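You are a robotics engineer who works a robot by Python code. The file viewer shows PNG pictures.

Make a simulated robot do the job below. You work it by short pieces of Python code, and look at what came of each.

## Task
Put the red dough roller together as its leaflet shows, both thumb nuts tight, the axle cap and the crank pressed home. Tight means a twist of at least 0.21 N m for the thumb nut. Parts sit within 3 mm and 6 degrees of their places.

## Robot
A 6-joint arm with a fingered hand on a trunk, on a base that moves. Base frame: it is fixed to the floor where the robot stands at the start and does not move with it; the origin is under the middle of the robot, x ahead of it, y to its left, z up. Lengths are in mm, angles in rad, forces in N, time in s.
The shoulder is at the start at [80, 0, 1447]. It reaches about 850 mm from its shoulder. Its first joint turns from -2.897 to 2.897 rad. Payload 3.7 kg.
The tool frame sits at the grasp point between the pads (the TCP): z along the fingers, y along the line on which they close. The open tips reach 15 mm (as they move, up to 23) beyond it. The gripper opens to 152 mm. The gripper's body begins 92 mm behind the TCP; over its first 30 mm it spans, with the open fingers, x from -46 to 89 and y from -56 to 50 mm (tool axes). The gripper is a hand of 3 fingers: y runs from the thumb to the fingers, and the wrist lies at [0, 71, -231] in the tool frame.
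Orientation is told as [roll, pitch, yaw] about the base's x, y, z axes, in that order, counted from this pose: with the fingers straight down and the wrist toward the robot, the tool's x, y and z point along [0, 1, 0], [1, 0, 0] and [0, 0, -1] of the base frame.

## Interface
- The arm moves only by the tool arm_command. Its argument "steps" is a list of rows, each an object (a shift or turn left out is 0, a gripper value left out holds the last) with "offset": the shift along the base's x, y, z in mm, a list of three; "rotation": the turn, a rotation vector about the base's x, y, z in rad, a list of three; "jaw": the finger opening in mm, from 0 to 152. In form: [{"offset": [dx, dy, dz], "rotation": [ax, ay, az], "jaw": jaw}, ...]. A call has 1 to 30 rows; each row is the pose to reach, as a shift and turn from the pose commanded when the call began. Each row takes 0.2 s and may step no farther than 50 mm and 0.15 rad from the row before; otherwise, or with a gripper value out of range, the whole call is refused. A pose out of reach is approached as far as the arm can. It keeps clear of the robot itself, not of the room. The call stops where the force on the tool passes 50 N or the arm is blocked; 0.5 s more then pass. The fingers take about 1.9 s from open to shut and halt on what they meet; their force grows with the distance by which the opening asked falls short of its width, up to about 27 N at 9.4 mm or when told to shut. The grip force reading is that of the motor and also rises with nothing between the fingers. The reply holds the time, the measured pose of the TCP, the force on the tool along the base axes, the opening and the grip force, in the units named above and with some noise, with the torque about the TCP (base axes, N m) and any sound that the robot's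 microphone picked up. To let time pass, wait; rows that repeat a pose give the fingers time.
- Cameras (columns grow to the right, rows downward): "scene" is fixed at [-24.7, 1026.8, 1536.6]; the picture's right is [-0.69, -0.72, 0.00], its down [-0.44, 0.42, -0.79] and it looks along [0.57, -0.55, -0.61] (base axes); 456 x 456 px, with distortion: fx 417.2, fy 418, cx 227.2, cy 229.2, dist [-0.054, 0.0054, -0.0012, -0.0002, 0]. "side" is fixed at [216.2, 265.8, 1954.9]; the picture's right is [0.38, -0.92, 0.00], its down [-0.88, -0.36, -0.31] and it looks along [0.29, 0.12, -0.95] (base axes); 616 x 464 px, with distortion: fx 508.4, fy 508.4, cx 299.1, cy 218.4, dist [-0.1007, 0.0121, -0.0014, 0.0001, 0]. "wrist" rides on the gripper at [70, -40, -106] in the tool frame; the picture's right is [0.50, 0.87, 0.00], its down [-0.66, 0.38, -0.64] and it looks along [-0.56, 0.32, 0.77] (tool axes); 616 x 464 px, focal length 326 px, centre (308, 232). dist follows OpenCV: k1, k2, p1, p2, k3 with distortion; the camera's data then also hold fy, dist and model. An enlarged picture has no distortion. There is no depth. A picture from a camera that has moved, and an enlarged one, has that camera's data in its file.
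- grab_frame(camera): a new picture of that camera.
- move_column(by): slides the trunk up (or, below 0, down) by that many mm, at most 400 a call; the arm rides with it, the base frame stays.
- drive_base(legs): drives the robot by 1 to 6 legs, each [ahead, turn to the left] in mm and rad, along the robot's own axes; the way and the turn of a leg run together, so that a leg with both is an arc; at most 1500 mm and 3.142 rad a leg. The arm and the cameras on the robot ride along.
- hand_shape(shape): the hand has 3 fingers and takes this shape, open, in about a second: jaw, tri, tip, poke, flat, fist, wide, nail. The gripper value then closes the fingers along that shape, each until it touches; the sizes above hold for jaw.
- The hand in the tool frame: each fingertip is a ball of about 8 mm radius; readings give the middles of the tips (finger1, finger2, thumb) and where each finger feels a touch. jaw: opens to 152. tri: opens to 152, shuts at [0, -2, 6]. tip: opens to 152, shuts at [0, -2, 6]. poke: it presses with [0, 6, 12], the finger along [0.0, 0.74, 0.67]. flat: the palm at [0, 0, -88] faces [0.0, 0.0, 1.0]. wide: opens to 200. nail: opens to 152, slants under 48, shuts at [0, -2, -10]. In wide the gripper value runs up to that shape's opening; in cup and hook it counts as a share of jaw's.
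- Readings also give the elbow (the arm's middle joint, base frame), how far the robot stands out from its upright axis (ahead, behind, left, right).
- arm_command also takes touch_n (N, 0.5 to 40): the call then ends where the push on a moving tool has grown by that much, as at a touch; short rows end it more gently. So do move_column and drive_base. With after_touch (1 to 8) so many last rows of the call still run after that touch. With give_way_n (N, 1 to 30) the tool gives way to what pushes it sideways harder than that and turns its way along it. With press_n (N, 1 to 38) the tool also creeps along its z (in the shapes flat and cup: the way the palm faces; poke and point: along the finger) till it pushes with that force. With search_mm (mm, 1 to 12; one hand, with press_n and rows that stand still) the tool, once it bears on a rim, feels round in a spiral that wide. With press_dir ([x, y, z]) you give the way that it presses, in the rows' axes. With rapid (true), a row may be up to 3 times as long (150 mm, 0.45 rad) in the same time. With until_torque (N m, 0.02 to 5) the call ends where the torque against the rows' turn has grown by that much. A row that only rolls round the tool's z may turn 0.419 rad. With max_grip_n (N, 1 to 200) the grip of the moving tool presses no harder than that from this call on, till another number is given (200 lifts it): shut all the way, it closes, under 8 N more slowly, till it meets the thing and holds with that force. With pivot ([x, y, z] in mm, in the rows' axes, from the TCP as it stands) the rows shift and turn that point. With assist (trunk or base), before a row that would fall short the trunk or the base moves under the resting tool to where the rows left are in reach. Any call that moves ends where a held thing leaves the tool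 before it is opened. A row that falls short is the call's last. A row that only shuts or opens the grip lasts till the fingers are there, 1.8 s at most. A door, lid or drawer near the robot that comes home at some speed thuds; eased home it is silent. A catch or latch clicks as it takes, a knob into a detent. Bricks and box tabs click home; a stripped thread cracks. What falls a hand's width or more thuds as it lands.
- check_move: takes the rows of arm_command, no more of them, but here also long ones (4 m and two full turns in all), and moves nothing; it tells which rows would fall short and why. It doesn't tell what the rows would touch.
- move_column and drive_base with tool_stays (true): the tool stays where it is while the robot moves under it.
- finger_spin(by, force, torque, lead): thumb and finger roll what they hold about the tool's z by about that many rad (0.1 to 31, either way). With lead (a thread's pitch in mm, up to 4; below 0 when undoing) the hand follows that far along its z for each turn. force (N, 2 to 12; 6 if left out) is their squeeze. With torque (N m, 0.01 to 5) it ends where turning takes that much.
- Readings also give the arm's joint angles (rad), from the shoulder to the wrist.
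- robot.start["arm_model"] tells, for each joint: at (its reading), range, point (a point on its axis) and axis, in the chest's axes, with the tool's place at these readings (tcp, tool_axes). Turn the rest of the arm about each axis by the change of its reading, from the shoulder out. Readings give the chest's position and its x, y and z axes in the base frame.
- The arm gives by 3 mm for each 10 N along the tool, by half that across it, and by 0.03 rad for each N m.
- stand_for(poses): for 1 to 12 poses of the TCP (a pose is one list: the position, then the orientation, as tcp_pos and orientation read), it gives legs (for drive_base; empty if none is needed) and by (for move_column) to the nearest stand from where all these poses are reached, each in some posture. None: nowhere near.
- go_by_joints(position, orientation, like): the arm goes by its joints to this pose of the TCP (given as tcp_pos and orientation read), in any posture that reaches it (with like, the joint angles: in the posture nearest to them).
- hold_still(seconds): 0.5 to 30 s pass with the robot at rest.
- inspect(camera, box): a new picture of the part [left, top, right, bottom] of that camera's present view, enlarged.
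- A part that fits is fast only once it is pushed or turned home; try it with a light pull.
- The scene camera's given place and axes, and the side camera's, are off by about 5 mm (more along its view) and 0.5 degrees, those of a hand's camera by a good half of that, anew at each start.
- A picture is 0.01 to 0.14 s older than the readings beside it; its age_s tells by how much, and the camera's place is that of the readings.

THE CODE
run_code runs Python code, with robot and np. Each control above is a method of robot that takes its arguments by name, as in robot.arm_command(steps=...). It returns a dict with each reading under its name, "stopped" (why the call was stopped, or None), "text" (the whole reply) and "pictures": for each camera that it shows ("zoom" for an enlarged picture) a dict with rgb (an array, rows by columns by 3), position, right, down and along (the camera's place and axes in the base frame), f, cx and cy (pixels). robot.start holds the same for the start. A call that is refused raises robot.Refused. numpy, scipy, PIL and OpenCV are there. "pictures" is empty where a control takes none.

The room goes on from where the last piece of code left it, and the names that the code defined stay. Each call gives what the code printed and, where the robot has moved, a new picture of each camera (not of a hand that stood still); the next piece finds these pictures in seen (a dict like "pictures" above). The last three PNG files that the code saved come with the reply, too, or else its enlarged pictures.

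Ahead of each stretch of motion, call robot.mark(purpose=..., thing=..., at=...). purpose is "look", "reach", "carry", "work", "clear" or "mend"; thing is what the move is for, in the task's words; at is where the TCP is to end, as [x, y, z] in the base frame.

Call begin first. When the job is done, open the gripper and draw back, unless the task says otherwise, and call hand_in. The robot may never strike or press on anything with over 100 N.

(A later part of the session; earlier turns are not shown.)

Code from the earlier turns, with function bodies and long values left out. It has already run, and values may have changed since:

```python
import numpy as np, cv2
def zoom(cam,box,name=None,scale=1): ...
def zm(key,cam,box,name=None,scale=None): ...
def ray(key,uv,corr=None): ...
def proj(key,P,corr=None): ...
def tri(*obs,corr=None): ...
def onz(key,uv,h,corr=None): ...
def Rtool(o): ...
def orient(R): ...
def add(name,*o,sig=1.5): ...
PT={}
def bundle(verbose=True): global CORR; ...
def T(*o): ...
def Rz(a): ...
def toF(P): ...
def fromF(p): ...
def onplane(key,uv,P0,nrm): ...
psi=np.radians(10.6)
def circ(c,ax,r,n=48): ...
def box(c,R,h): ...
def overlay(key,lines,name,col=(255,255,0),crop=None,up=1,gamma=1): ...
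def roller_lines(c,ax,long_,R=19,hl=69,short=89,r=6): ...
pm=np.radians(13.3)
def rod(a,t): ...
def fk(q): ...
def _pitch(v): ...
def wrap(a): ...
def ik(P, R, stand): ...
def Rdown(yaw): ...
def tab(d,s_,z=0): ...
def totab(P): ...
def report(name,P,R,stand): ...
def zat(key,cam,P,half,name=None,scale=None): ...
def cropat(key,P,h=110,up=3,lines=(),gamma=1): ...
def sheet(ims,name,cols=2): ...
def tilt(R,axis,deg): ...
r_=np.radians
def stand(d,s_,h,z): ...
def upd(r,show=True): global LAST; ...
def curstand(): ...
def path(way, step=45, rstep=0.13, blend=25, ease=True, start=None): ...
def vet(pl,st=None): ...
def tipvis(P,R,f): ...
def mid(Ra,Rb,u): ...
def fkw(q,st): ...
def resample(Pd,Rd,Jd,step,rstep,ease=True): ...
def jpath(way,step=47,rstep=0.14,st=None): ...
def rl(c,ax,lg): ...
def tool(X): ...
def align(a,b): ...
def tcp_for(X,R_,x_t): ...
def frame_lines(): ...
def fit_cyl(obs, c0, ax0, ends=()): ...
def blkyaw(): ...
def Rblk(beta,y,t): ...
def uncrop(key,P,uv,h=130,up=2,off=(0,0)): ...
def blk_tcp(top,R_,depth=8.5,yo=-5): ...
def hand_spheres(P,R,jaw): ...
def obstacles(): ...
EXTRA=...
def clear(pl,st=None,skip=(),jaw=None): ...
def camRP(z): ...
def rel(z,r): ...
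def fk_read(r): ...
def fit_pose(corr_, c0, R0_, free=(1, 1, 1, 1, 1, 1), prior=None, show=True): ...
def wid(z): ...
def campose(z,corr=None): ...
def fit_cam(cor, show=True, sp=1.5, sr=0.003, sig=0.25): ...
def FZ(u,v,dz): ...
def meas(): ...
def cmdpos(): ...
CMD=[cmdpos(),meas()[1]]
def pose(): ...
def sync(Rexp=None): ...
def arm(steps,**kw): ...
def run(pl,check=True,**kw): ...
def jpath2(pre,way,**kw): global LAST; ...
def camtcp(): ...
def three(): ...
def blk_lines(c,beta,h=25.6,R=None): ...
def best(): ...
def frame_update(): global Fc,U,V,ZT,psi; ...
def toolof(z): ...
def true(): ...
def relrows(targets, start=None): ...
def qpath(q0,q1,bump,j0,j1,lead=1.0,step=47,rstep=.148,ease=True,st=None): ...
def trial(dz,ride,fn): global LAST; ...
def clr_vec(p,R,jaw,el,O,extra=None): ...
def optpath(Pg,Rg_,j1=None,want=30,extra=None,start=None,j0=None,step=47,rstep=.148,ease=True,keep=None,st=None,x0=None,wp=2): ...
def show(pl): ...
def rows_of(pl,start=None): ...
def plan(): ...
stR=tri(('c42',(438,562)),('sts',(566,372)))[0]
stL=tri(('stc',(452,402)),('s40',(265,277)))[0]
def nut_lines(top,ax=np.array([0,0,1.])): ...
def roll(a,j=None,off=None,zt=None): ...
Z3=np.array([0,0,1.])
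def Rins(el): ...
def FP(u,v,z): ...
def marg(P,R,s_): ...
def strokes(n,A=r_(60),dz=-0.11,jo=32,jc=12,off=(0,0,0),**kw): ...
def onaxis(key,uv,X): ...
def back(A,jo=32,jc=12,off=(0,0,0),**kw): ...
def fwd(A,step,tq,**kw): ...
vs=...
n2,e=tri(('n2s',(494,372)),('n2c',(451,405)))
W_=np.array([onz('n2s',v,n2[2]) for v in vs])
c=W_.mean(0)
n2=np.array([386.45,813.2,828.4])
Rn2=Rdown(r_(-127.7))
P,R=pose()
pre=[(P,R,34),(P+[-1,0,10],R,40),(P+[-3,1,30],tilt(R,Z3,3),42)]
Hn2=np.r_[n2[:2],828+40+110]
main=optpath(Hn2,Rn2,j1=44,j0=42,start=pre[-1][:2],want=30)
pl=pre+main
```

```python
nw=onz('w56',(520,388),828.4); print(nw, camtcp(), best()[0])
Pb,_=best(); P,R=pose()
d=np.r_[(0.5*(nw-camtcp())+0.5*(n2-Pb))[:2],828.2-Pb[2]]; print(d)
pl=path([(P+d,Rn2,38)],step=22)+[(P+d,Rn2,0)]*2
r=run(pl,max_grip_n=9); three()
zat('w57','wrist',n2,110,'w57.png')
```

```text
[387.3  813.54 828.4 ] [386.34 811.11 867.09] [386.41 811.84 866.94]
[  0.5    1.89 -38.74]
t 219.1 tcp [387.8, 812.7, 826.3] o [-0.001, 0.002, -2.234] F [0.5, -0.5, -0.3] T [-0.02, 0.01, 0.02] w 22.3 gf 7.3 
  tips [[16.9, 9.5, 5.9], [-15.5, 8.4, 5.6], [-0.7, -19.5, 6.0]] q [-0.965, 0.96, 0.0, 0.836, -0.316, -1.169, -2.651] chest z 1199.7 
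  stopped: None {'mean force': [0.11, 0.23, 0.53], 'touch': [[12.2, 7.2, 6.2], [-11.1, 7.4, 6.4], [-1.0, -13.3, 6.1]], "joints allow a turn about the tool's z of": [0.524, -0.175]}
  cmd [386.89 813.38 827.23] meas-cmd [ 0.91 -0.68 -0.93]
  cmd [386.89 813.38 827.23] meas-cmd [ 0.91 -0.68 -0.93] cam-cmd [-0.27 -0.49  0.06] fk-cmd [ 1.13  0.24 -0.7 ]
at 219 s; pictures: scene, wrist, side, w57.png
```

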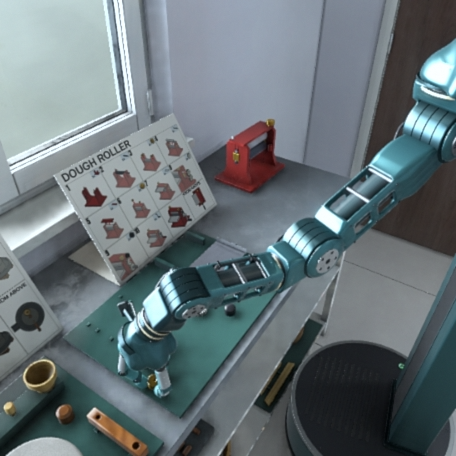

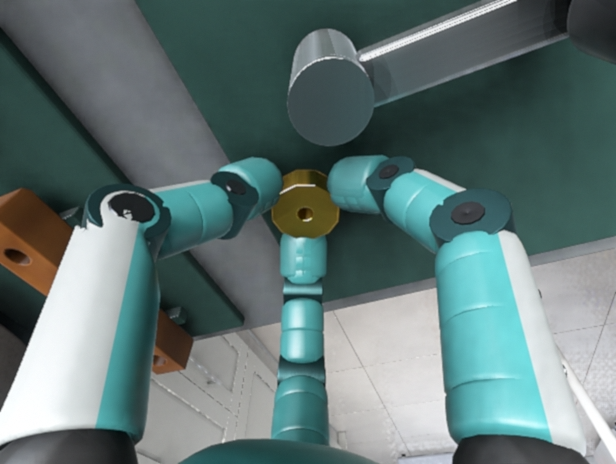

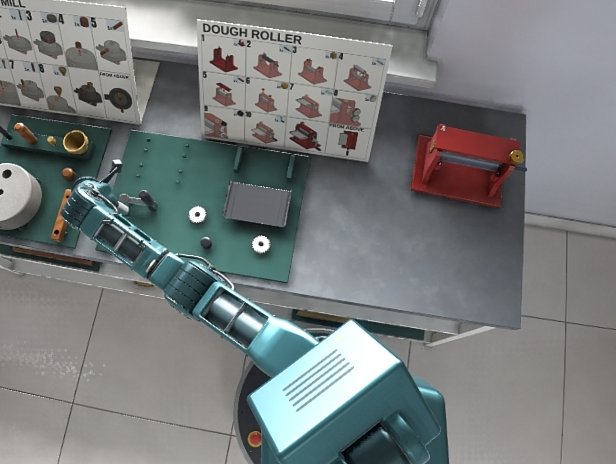

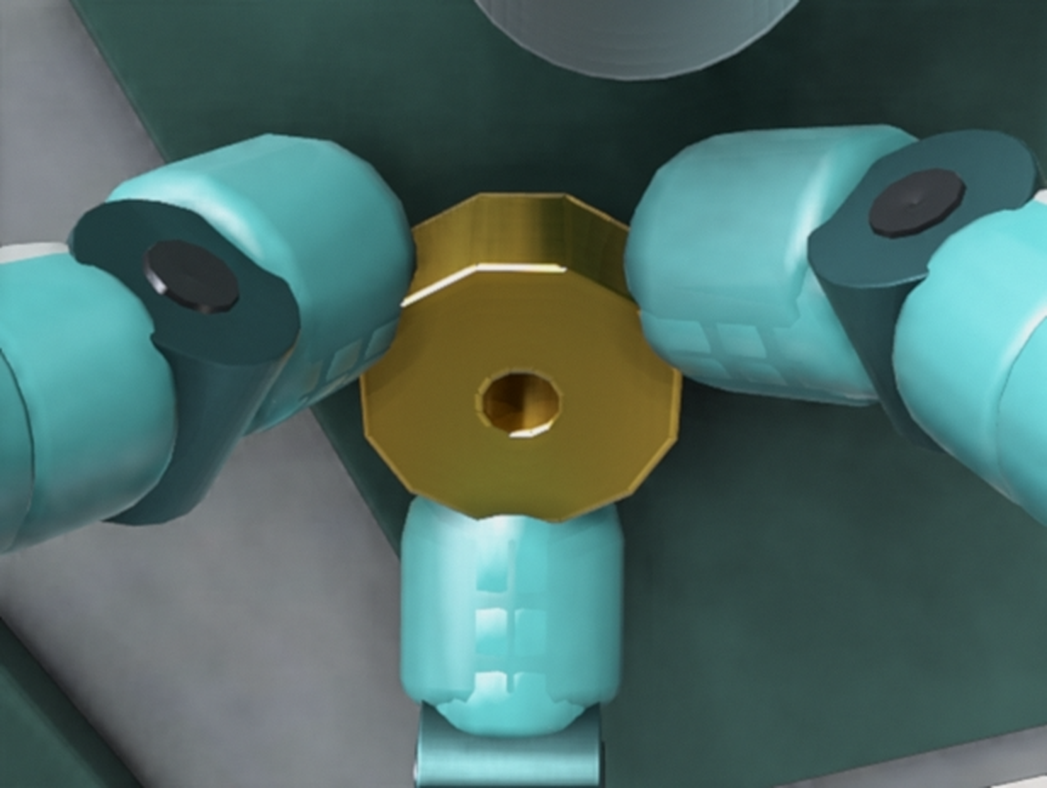

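```python
st=curstand()
for zc in (1200,1250,1300,1350,1400):
    s_=st[:3]+(zc,); out=[]
    for y in (165,130,93):
        m,D,b=marg(np.r_[stL[:2],979],Rdown(r_(y)),s_); out.append('L%d m%.2f D%.0f J6 %s'%(y,m,D,None if b is None else round(b[0][4],2)))
    print(zc,' | '.join(out))
    for sg in (120,-120,0):
        out=[]
        for nme,X,y0 in (('pick',tab(137,367.6,840),pm),('hov',FP(-140,0,935),psi),('place',FP(-116,0,906),psi)):
            m,D,b=marg(X,Rdown(y0+r_(sg)),s_); out.append('%s m%.2f D%.0f %s'%(nme,m,D,None if b is None else np.round(b[0][3:],2)))
        print('     ',sg,' | '.join(out))
```

```text
1200 L165 m0.04 D529 J6 -1.63 | L130 m0.29 D552 J6 -1.72 | L93 m0.14 D595 J6 -1.87
      120 pick m-0.25 D428 [-0.94 -2.26 -1.98] | hov m0.05 D419 [-0.43 -1.95 -2.78] | place m0.17 D445 [-0.43 -1.83 -2.71]
      -120 pick m0.18 D360 [ 0.36 -1.83  2.79] | hov m-0.22 D480 [ 0.94 -2.23  2.13] | place m-0.13 D502 [ 0.86 -2.13  2.02]
      0 pick m-0.71 D476 [ 0.83 -2.71  1.18] | hov m-0.73 D541 [-0.74 -2.74 -1.03] | place m-0.61 D565 [-0.53 -2.62 -0.79]
1250 L165 m0.05 D531 J6 -1.53 | L130 m0.37 D554 J6 -1.63 | L93 m0.21 D596 J6 -1.8
      120 pick m-0.15 D446 [-0.85 -2.16 -1.83] | hov m0.18 D426 [-0.41 -1.83 -2.72] | place m0.30 D455 [-0.42 -1.71 -2.65]
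      -120 pick m0.27 D381 [ 0.35 -1.66  2.73] | hov m-0.15 D486 [ 0.87 -2.15  2.01] | place m-0.04 D511 [ 0.8  -2.05  1.91]
      0 pick m-0.59 D492 [ 0.64 -2.6   0.97] | hov m-0.64 D546 [-0.59 -2.65 -0.87] | place m-0.49 D573 [-0.44 -2.5  -0.68]
1300 L165 m0.07 D537 J6 -1.41 | L130 m0.47 D560 J6 -1.53 | L93 m0.32 D602 J6 -1.68
      120 pick m-0.03 D468 [-0.78 -2.04 -1.69] | hov m0.32 D439 [-0.4  -1.69 -2.66] | place m0.41 D470 [-0.41 -1.57 -2.59]
      -120 pick m0.34 D407 [ 0.35 -1.48  2.67] | hov m-0.06 D497 [ 0.81 -2.06  1.89] | place m0.06 D524 [ 0.76 -1.94  1.8 ]
      0 pick m-0.46 D513 [ 0.51 -2.46  0.81] | hov m-0.52 D556 [-0.48 -2.53 -0.74] | place m-0.35 D585 [-0.37 -2.35 -0.58]
1350 L165 m0.09 D547 J6 -1.28 | L130 m0.59 D570 J6 -1.41 | L93 m-9.00 D611 J6 None
      120 pick m0.09 D495 [-0.73 -1.91 -1.56] | hov m0.40 D457 [-0.4  -1.54 -2.6 ] | place m0.47 D489 [-0.42 -1.42 -2.53]
      -120 pick m0.40 D437 [ 0.36 -1.31  2.6 ] | hov m0.05 D513 [ 0.76 -1.96  1.77] | place m0.18 D542 [ 0.72 -1.83  1.68]
      0 pick m-0.30 D537 [ 0.43 -2.3   0.69] | hov m-0.38 D570 [-0.4  -2.39 -0.63] | place m-0.13 D601 [-0.31 -2.14 -0.49]
1400 L165 m0.12 D562 J6 -1.12 | L130 m0.74 D584 J6 -1.27 | L93 m-9.00 D625 J6 None
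      120 pick m0.24 D525 [-0.69 -1.77 -1.43] | hov m0.47 D479 [-0.41 -1.39 -2.54] | place m0.55 D513 [-0.43 -1.27 -2.46]
      -120 pick m0.47 D470 [ 0.38 -1.14  2.53] | hov m0.17 D533 [ 0.72 -1.83  1.65] | place m0.32 D564 [ 0.7  -1.69  1.56]
      0 pick m-0.11 D564 [ 0.37 -2.12  0.6 ] | hov m-0.20 D588 [-0.34 -2.2  -0.54] | place m-9.00 D620 None
at 219 s; pictures: none, as the robot has not moved
```

```python
P,R=pose()
RsL=Rdown(r_(162)); nut_t=np.array([0.4,0,0.0])
HsL=tcp_for(stL+[0,0,15.8+19],RsL,nut_t)
ex=(np.array([[0,0,8.]]),np.array([16.]))
pre=[(P+[-1,0,10],R,None),(P+[-8,-2,38],R,None)]
main=optpath(HsL,RsL,start=pre[-1][:2],want=32,extra=ex)
pl=pre+main; show(pl)
```

```text
rows 22 Dmax 580 joint margin 0.07 max dq 0.12 lowest elbow [ -69.  420. 1034.]
clear {'table': (5, 0, 9), 'studL': (24, 21, 9), 'handle': (25, 0, 3), 'topplate': (29, 21, 9), 'hub': (18, 0, 5), 'carm': (19, 0, 5)}
[[  96.   93.  130.  188.  239.  280.  314.  343.  367.  382.  382.]
 [ 703.  698.  654.  587.  513.  433.  349.  266.  181.   93.    3.]
 [ 837.  887.  953.  968.  966.  964.  969.  985. 1005. 1013. 1007.]]
at 219 s; pictures: none, as the robot has not moved
```

```python
robot.mark(purpose='carry',thing='second thumb nut',at=list(HsL-[0,0,24]))
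pl=pl+[(HsL-[0,0,4],RsL,None)]
r=run(pl); three()
zat('w58','wrist',FZ(20,81,28),110,'w58.png'); zat('c58','scene',FZ(20,81,28),15,'c58.png'); zat('s58','side',FZ(20,81,28),25,'s58.png')
```

```text
t 224.2 tcp [831.3, 177.8, 1001.2] o [0.0, -0.002, 2.82] F [-0.6, 0.3, -1.6] T [-0.01, 0.0, 0.05] w 22.3 gf 9.4 
  tips [[16.9, 9.5, 5.9], [-15.5, 8.4, 5.6], [-0.7, -19.5, 6.0]] q [0.417, 1.1, 0.0, 1.23, -0.197, -1.656, -2.922] chest z 1199.7 
  stopped: None {'touch': [[12.1, 6.8, 5.6], [-10.9, 6.5, 6.2], [-0.3, -13.1, 5.9]], "joints allow a turn about the tool's z of": [1.222, 0.0]}
  cmd [ 828.45  176.85 1000.37] meas-cmd [2.85 0.95 0.83]
  cmd [ 828.45  176.85 1000.37] meas-cmd [2.85 0.95 0.83] cam-cmd [ 0.97 -0.56  1.05] fk-cmd [ 3.79 -0.4  -0.16]
at 224 s; pictures: scene, wrist, side, w58.png, c58.png, s58.png
```

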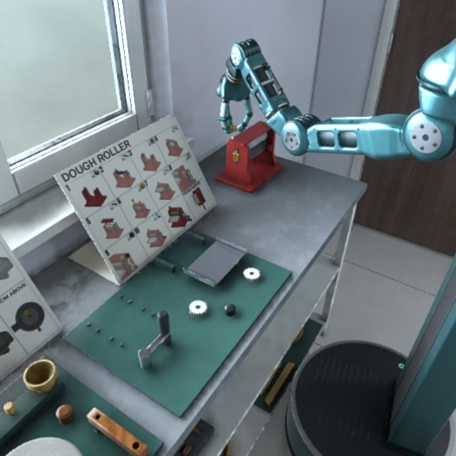

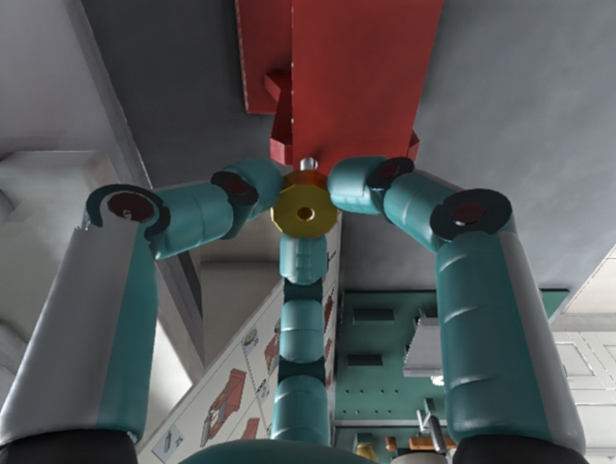

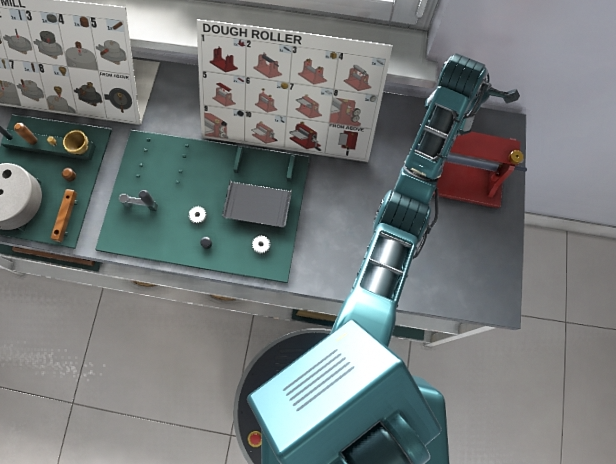

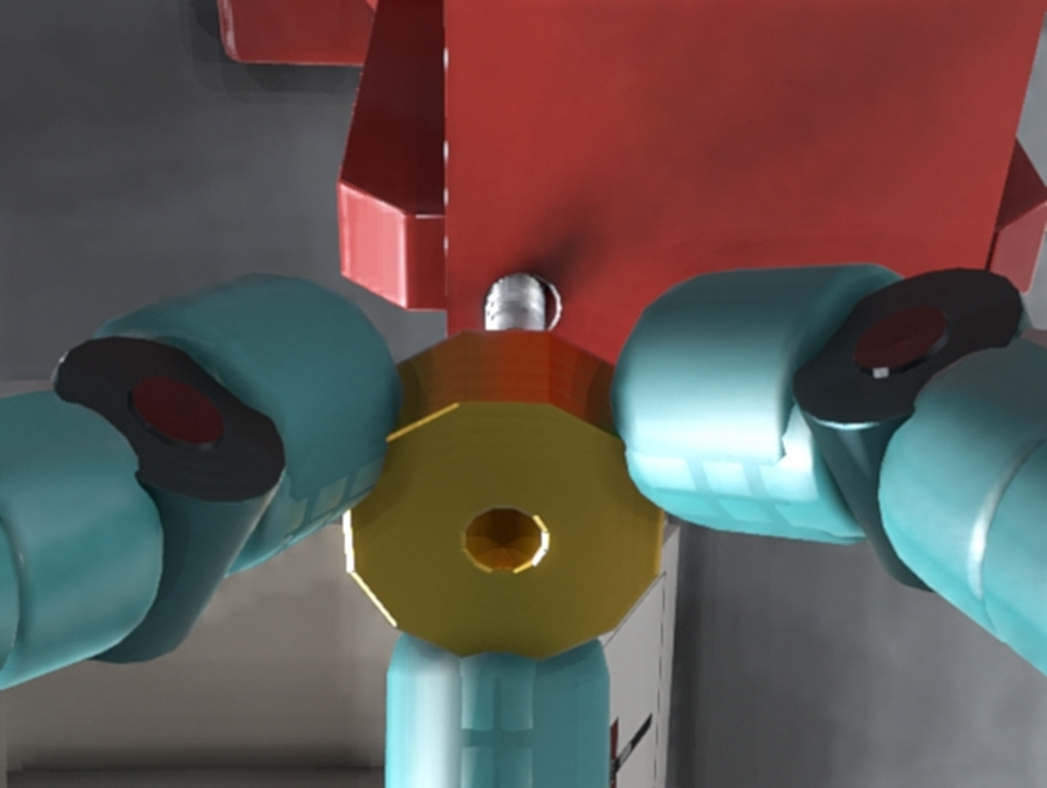

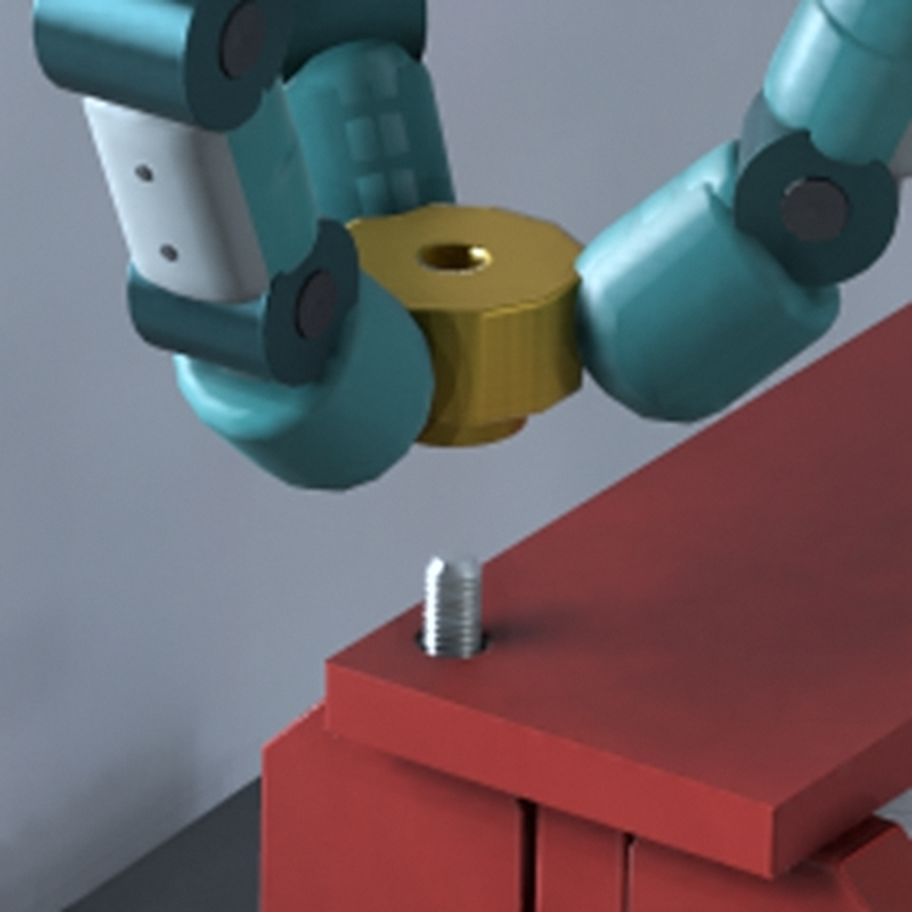

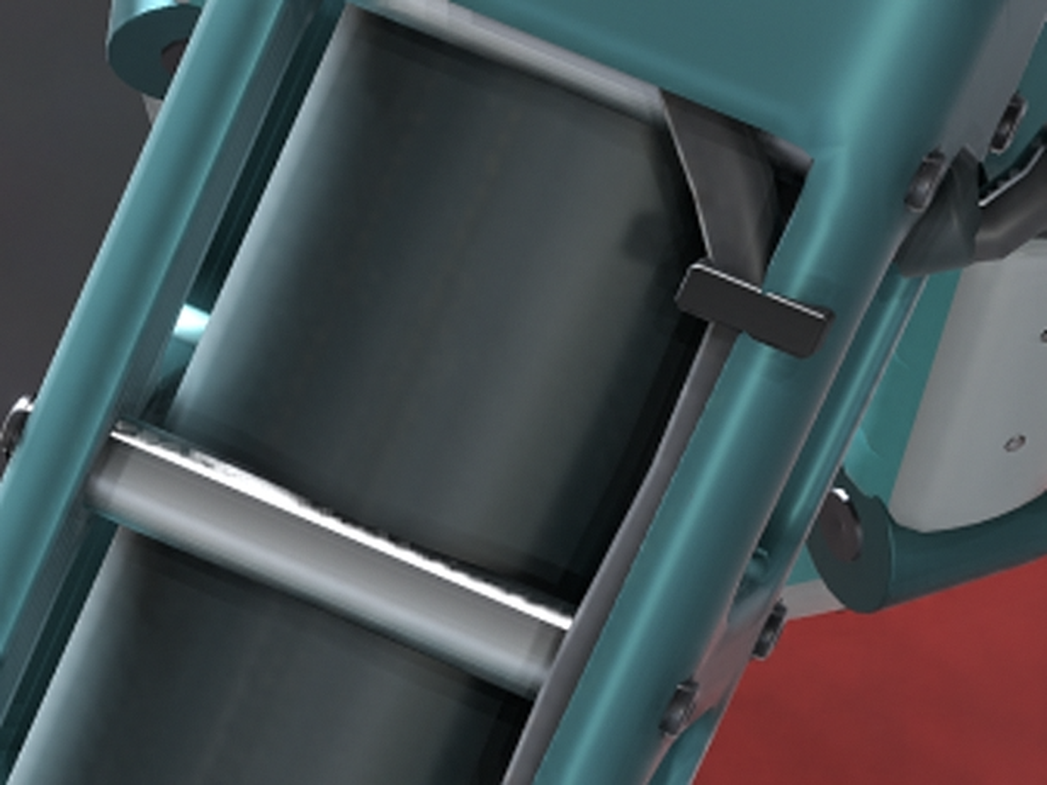

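```python
print(proj('w58',PT['Lfi']),proj('w58',PT['Lfo']),proj('w58',np.r_[stL[:2],959.9]),onaxis('c58',(453,562),stL))
fit_cam([('w58',(515,304),np.r_[stL[:2],959.9]),('w58',(407,215),PT['Lfi']),('w58',(407,308),PT['Lfo'])],sp=2.0,sr=0.004)
nt,e=tri(('c58',(453,257)),('w58',(506,540))); print(nt,e,'offset',stL[:2]-nt[:2])
```

```text
[412.52 210.94] [416.28 306.88] [523.82 292.86] (np.float64(968.89), array([0.07, 0.07]))
cam corr [-0.6  -0.65 -0.32] [ 0.44 -0.12  1.94] res [0.65 0.24 0.42]
[ 828.91  176.59 1002.33] [0.08, 0.08] offset [-0.39 -0.66]
at 224 s; pictures: none, as the robot has not moved
```

```python
z0=CMD[0][2]
rows=[{'offset':[-0.5,-0.7,-z]} for z in [4.5,9,13,15.5,17.5,19,20.5,22,23.5]]
r=arm(rows,touch_n=3); three(); print('sunk',z0-CMD[0][2])
zat('w59','wrist',FZ(20,81,25),110,'w59.png'); zat('c59','scene',FZ(20,81,22),12,'c59.png')
```

```text
t 226.2 tcp [829.6, 176.7, 982.6] o [0.002, -0.002, 2.82] F [1.1, -0.3, -1.0] T [-0.02, -0.05, 0.01] w 22.6 gf 9.0 
  tips [[16.9, 9.5, 5.9], [-15.5, 8.4, 5.6], [-0.7, -19.5, 6.0]] q [0.419, 1.061, 0.0, 1.25, -0.195, -1.635, -2.92] chest z 1199.7 
  stopped: stopped in row 7: the force on the tool changed by as much as was asked; the commanded pose now lies on the row's line, as far along as the tool got {'touch': [[12.7, 7.3, 6.0], [-10.8, 6.1, 5.8], [0.3, -12.2, 6.1]], "joints allow a turn about the tool's z of": [1.222, 0.0], 'stopped in row 7': "the force on the tool changed by as much as was asked; the commanded pose now lies on the row's line, as far along as the tool got"}
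  cmd [827.92 176.13 983.77] meas-cmd [ 1.68  0.57 -1.17]
  cmd [827.92 176.13 983.77] meas-cmd [ 1.68  0.57 -1.17] cam-cmd [ 0.16 -0.05  0.03] fk-cmd [ 2.51 -0.75  0.14]
sunk 16.600478332061698
at 226 s; pictures: scene, wrist, side, w59.png, c59.png
```

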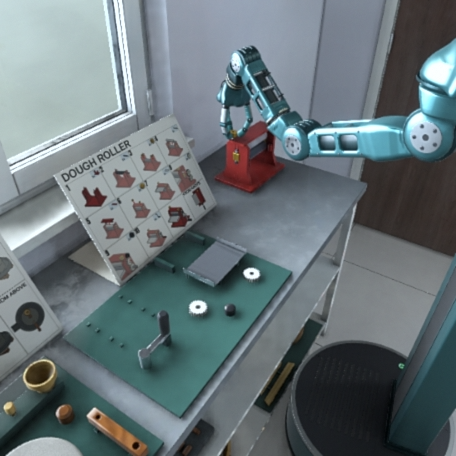

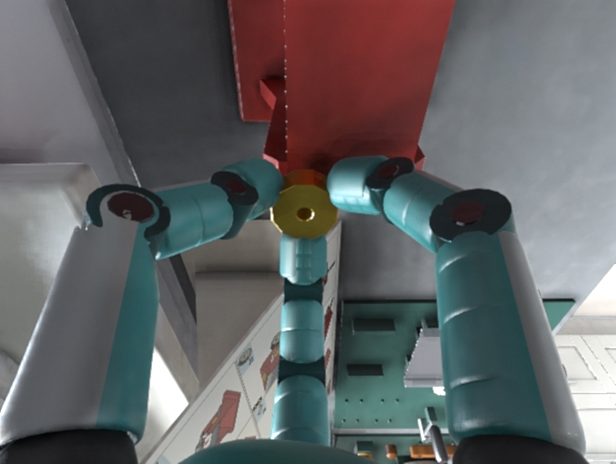

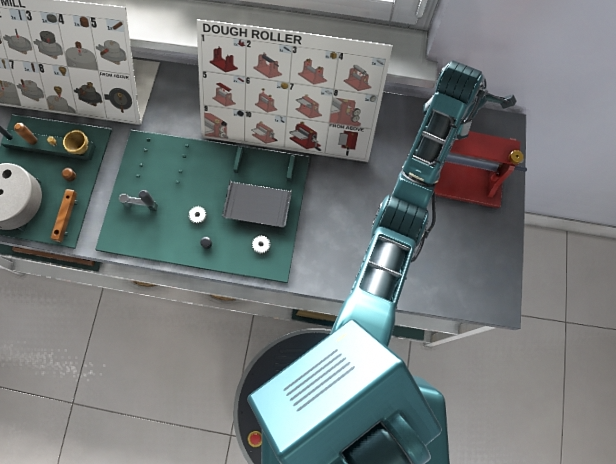

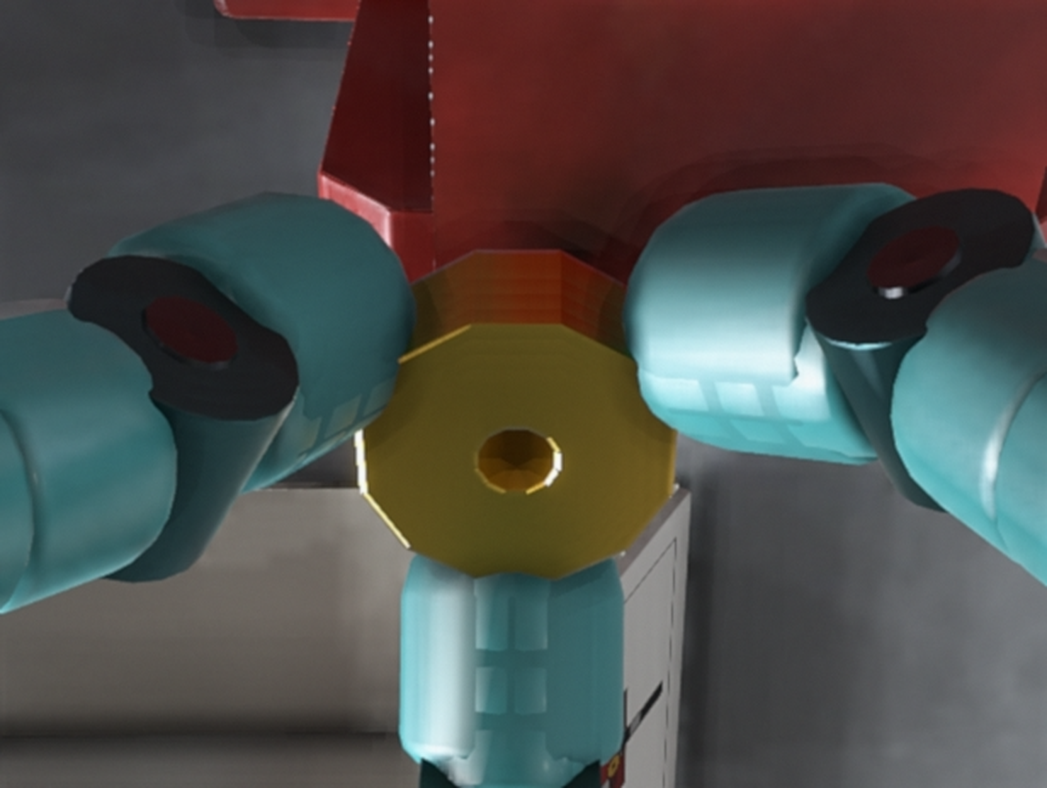

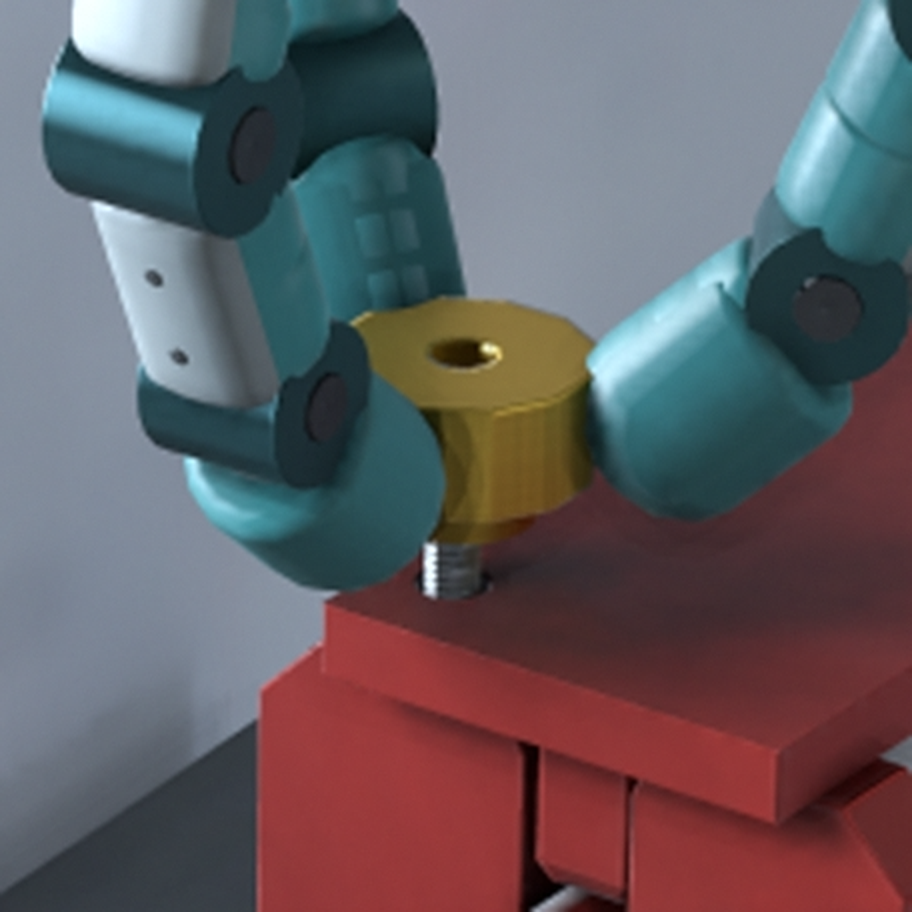

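```python
print(onaxis('c59',(464,353),stL))
fit_cam([('w59',(388,211),PT['Lfi'])],sp=2.0,sr=0.004)
nt,e=tri(('c59',(464,353)),('w59',(518,460))); print(nt,e,'offset',stL[:2]-nt[:2])
```

```text
(np.float64(985.1), array([-0.51, -0.52]))
cam corr [-1.16 -0.72 -0.37] [-0.51  0.62  0.34] res [0.02]
[827.34 176.01 985.49] [0.05, 0.05] offset [ 1.18 -0.08]
at 226 s; pictures: none, as the robot has not moved
```

```python
z0=CMD[0][2]
rows=[{'offset':[1.1,0.1,-z]} for z in [0.3,1.5,3,4.2,5.4,6.6]]
r=arm(rows,touch_n=3); three(); print('sunk',z0-CMD[0][2])
zat('c60','scene',FZ(20,81,22),12,'c60.png')
```

```text
t 227.7 tcp [831.2, 177.0, 979.6] o [0.002, -0.004, 2.82] F [2.1, -1.0, -1.5] T [-0.02, 0.02, -0.02] w 23.0 gf 8.9 
  tips [[16.9, 9.5, 5.9], [-15.5, 8.4, 5.6], [-0.7, -19.5, 6.0]] q [0.417, 1.056, 0.0, 1.246, -0.197, -1.628, -2.916] chest z 1200.7 
  stopped: stopped in row 5: the force on the tool changed by as much as was asked; the commanded pose now lies on the row's line, as far along as the tool got {'touch': [[12.3, 6.5, 6.5], [-10.3, 5.6, 5.7], [-0.1, -13.9, 6.6]], "joints allow a turn about the tool's z of": [1.222, 0.0], 'stopped in row 5': "the force on the tool changed by as much as was asked; the commanded pose now lies on the row's line, as far along as the tool got"}
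  cmd [829.06 176.26 980.23] meas-cmd [ 2.14  0.74 -0.63]
  cmd [829.06 176.26 980.23] meas-cmd [ 2.14  0.74 -0.63] cam-cmd [ 0.   -0.47  0.77] fk-cmd [2.05 1.17 0.76]
sunk 3.5323016687161726
at 228 s; pictures: scene, wrist, side, c60.png
```

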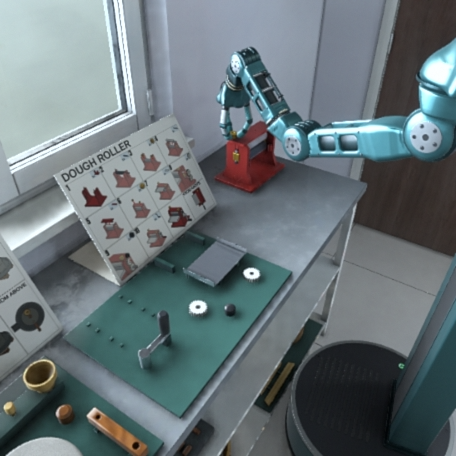

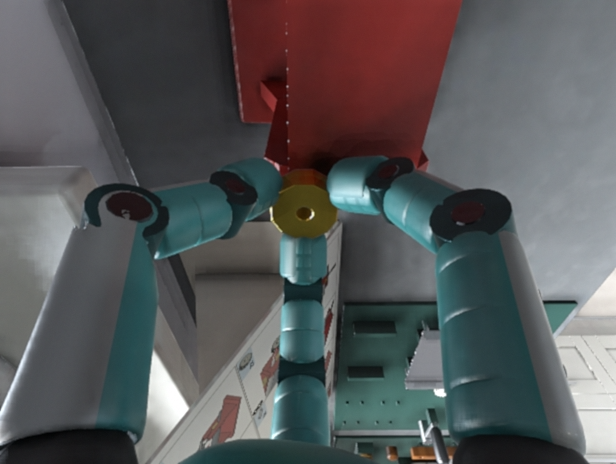

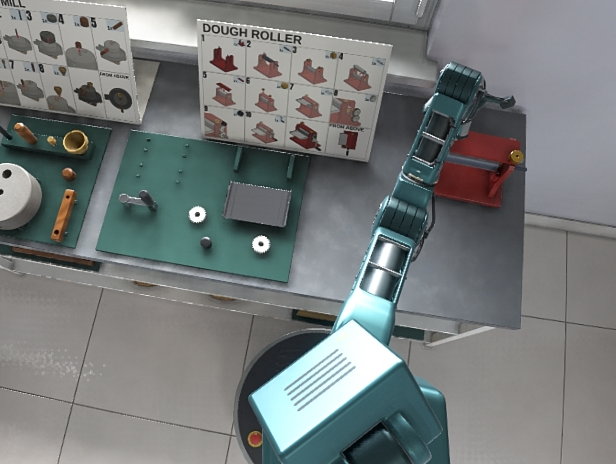

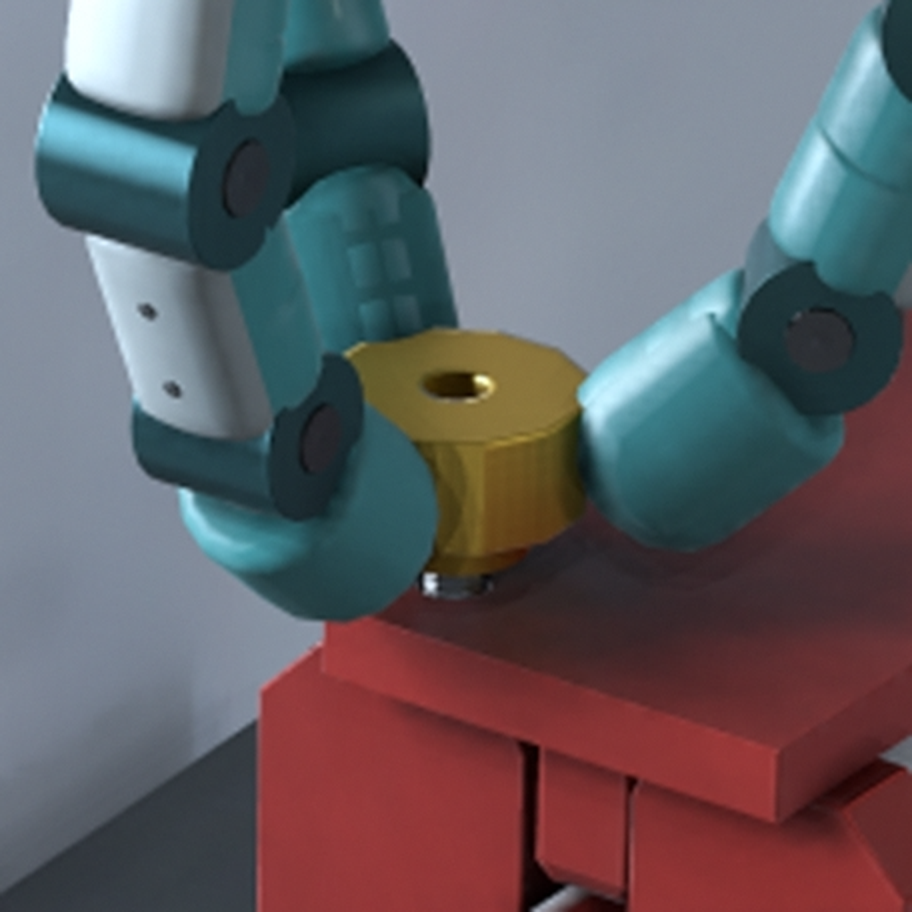

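```python
print(onaxis('c60',(457,385),stL))
robot.mark(purpose='work',thing='second thumb nut',at=list(CMD[0]-[0,0,3]))
o=np.array([0.5,-0.2,-1.3]); A=r_(68)
r=arm([roll(0.03,off=o)]+[roll(0.03+(A-0.03)*k/3,off=o) for k in (1,2,3)])
zat('c61','scene',FZ(20,81,22),12,'c61.png')
def strokes(n,A=r_(60),dz=-0.11,jo=32,jc=12,off=(0,0,0),**kw):
    rows=[]; o=np.array(off,float); m=int(np.ceil(A/0.412)); e=0.012
    for i in range(n):
        rows.append(roll(-e,jo,o))
        rows+=[roll(-e-(A-2*e)*(k+1)/m,jo,o) for k in range(m)]
        o=o+[0,0,dz]; rows.append(roll(-A,jc,o))
        rows+=[roll(-A+A*(k+1)/m,jc,o) for k in range(m)]
    return arm(rows,**kw)
```

```text
(np.float64(981.64), array([-0.06, -0.06]))
t 229.1 tcp [830.0, 176.4, 979.9] o [0.0, 0.002, 1.636] F [1.9, -2.4, 1.4] T [-0.05, -0.05, 0.05] w 23.1 gf 9.3 
  tips [[17.2, 10.7, 4.7], [-15.5, 8.4, 5.6], [-0.7, -19.5, 6.0]] q [0.335, 1.314, 0.0, 0.628, -0.733, -1.852, -1.813] chest z 1200.7 
  stopped: None {'touch': [[11.3, 6.1, 4.9], [-12.4, 6.9, 5.5], [0.0, -14.5, 6.0]], "joints allow a turn about the tool's z of": [0.175, -1.222]}
  cmd [830.06 176.1  978.83] meas-cmd [-0.06  0.3   1.07]
at 229 s; pictures: scene, wrist, side, c61.png
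```

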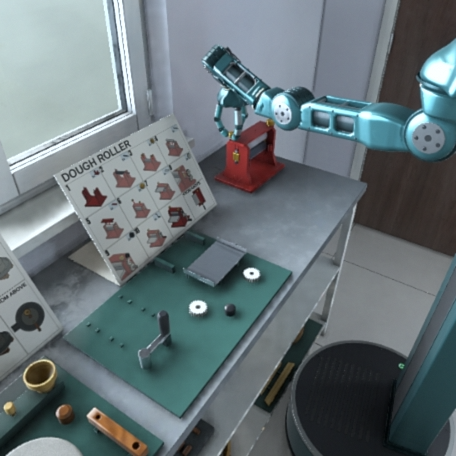

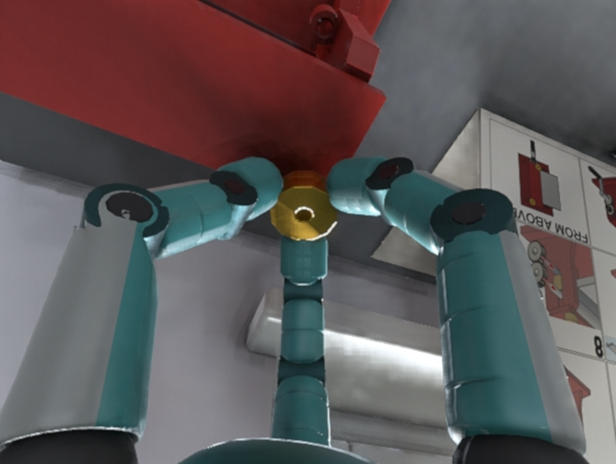

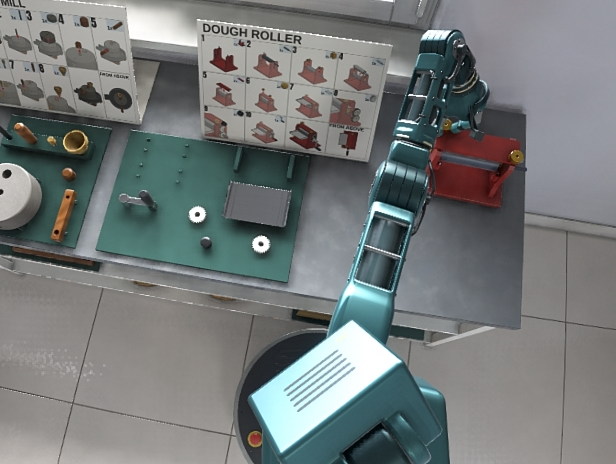

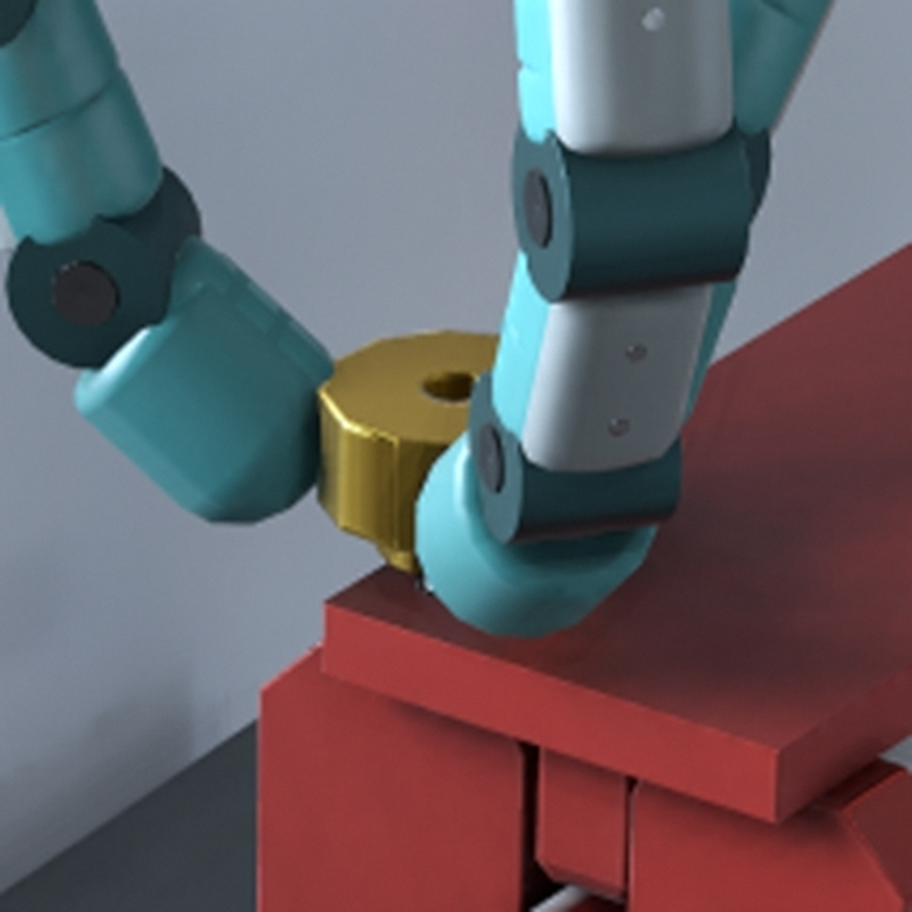

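```python
print(onaxis('c61',(457,387),stL))
import io,contextlib
for i in range(6):
    with contextlib.redirect_stdout(io.StringIO()): r=strokes(3,A=r_(70),dz=-0.11,off=(0.2,-0.3,0) if i==0 else (0,0,0))
    print(r['time_s'],r['tcp_pos'],r['contact_force'],r['wrist_torque'],r['joint angles'][3],r['stopped'],CMD[0])
    if r['stopped'] or r['wrist_torque'][2]>0.12 or np.abs(r['contact_force']).max()>7: break
zat('c62','scene',FZ(20,81,22),12,'c62.png')
```

```text
(np.float64(981.42), array([-0.06, -0.06]))
235.1 [830.1, 175.8, 977.8] [0.0, 0.3, 0.2] [-0.01, -0.01, 0.02] 0.621 None [830.15 175.8  978.7 ]
240.8 [830.4, 175.8, 977.7] [-0.2, -0.9, 0.3] [0.05, 0.06, 0.07] 0.628 None [829.97 175.62 978.57]
246.4 [830.0, 175.9, 977.4] [1.1, 1.8, 1.0] [0.03, -0.03, 0.06] 0.621 None [830.18 175.64 978.4 ]
252.2 [830.9, 174.6, 976.8] [1.6, -0.7, 0.5] [0.01, -0.01, 0.03] 0.632 None [830.31 175.8  977.63]
258.0 [830.9, 175.8, 977.4] [-2.4, 0.3, -0.3] [0.03, 0.02, 0.02] 0.627 None [830.16 175.73 977.47]
264.0 [831.0, 174.0, 977.2] [-1.3, 0.3, 0.3] [0.02, 0.01, -0.02] 0.635 None [830.47 175.92 977.37]
at 264 s; pictures: scene, wrist, side, c62.png
```

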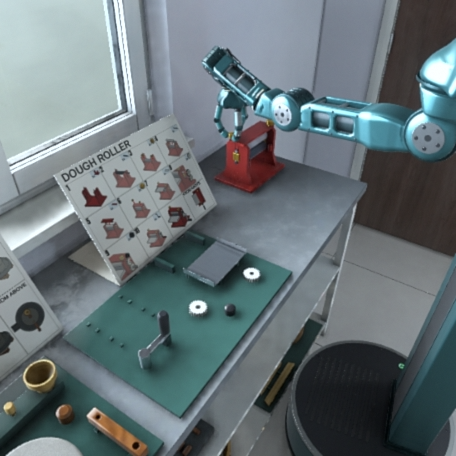

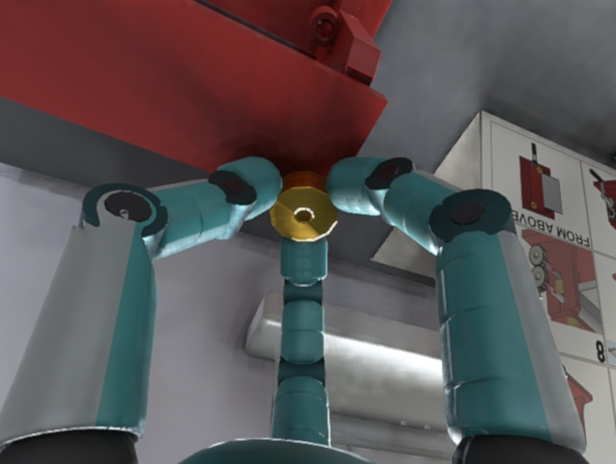

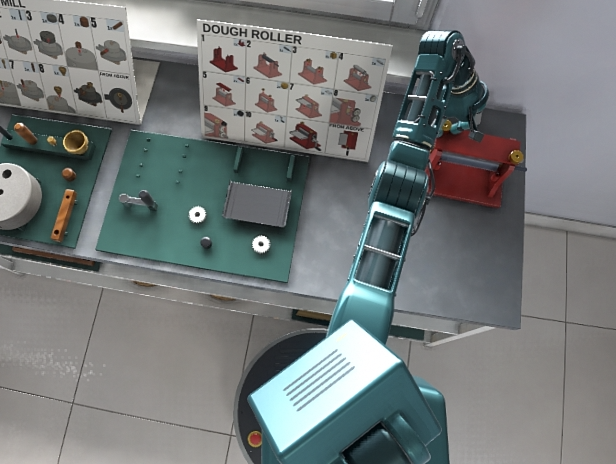

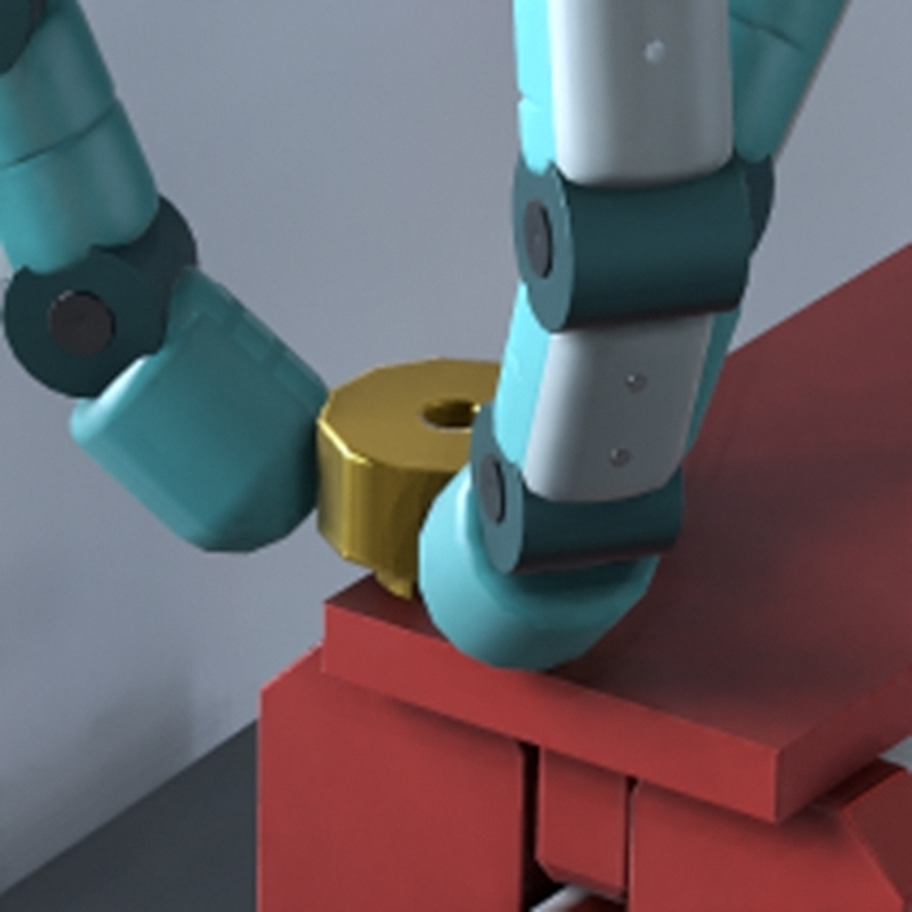

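```python
print(onaxis('c62',(457,414),stL))
for i in range(3):
    with contextlib.redirect_stdout(io.StringIO()): r=strokes(3,A=r_(70),dz=-0.06)
    print(r['time_s'],r['tcp_pos'],r['contact_force'],r['wrist_torque'],r['joint angles'][3],r['stopped'],CMD[0])
    if r['stopped'] or r['wrist_torque'][2]>0.11 or np.abs(r['contact_force']).max()>7: break
zat('c63','scene',FZ(20,81,22),12,'c63.png');zat('w63','wrist',FZ(20,81,25),80,'w63.png')
```

```text
(np.float64(978.49), array([-0.1, -0.1]))
269.6 [831.2, 174.0, 977.6] [-0.8, -0.4, 0.4] [-0.01, 0.01, 0.04] 0.616 None [830.34 175.68 976.93]
275.2 [830.8, 174.2, 977.7] [0.8, -0.8, 0.3] [-0.01, 0.02, 0.12] 0.649 None [830.22 175.37 976.73]
at 275 s; pictures: scene, wrist, side, c63.png, w63.png
```

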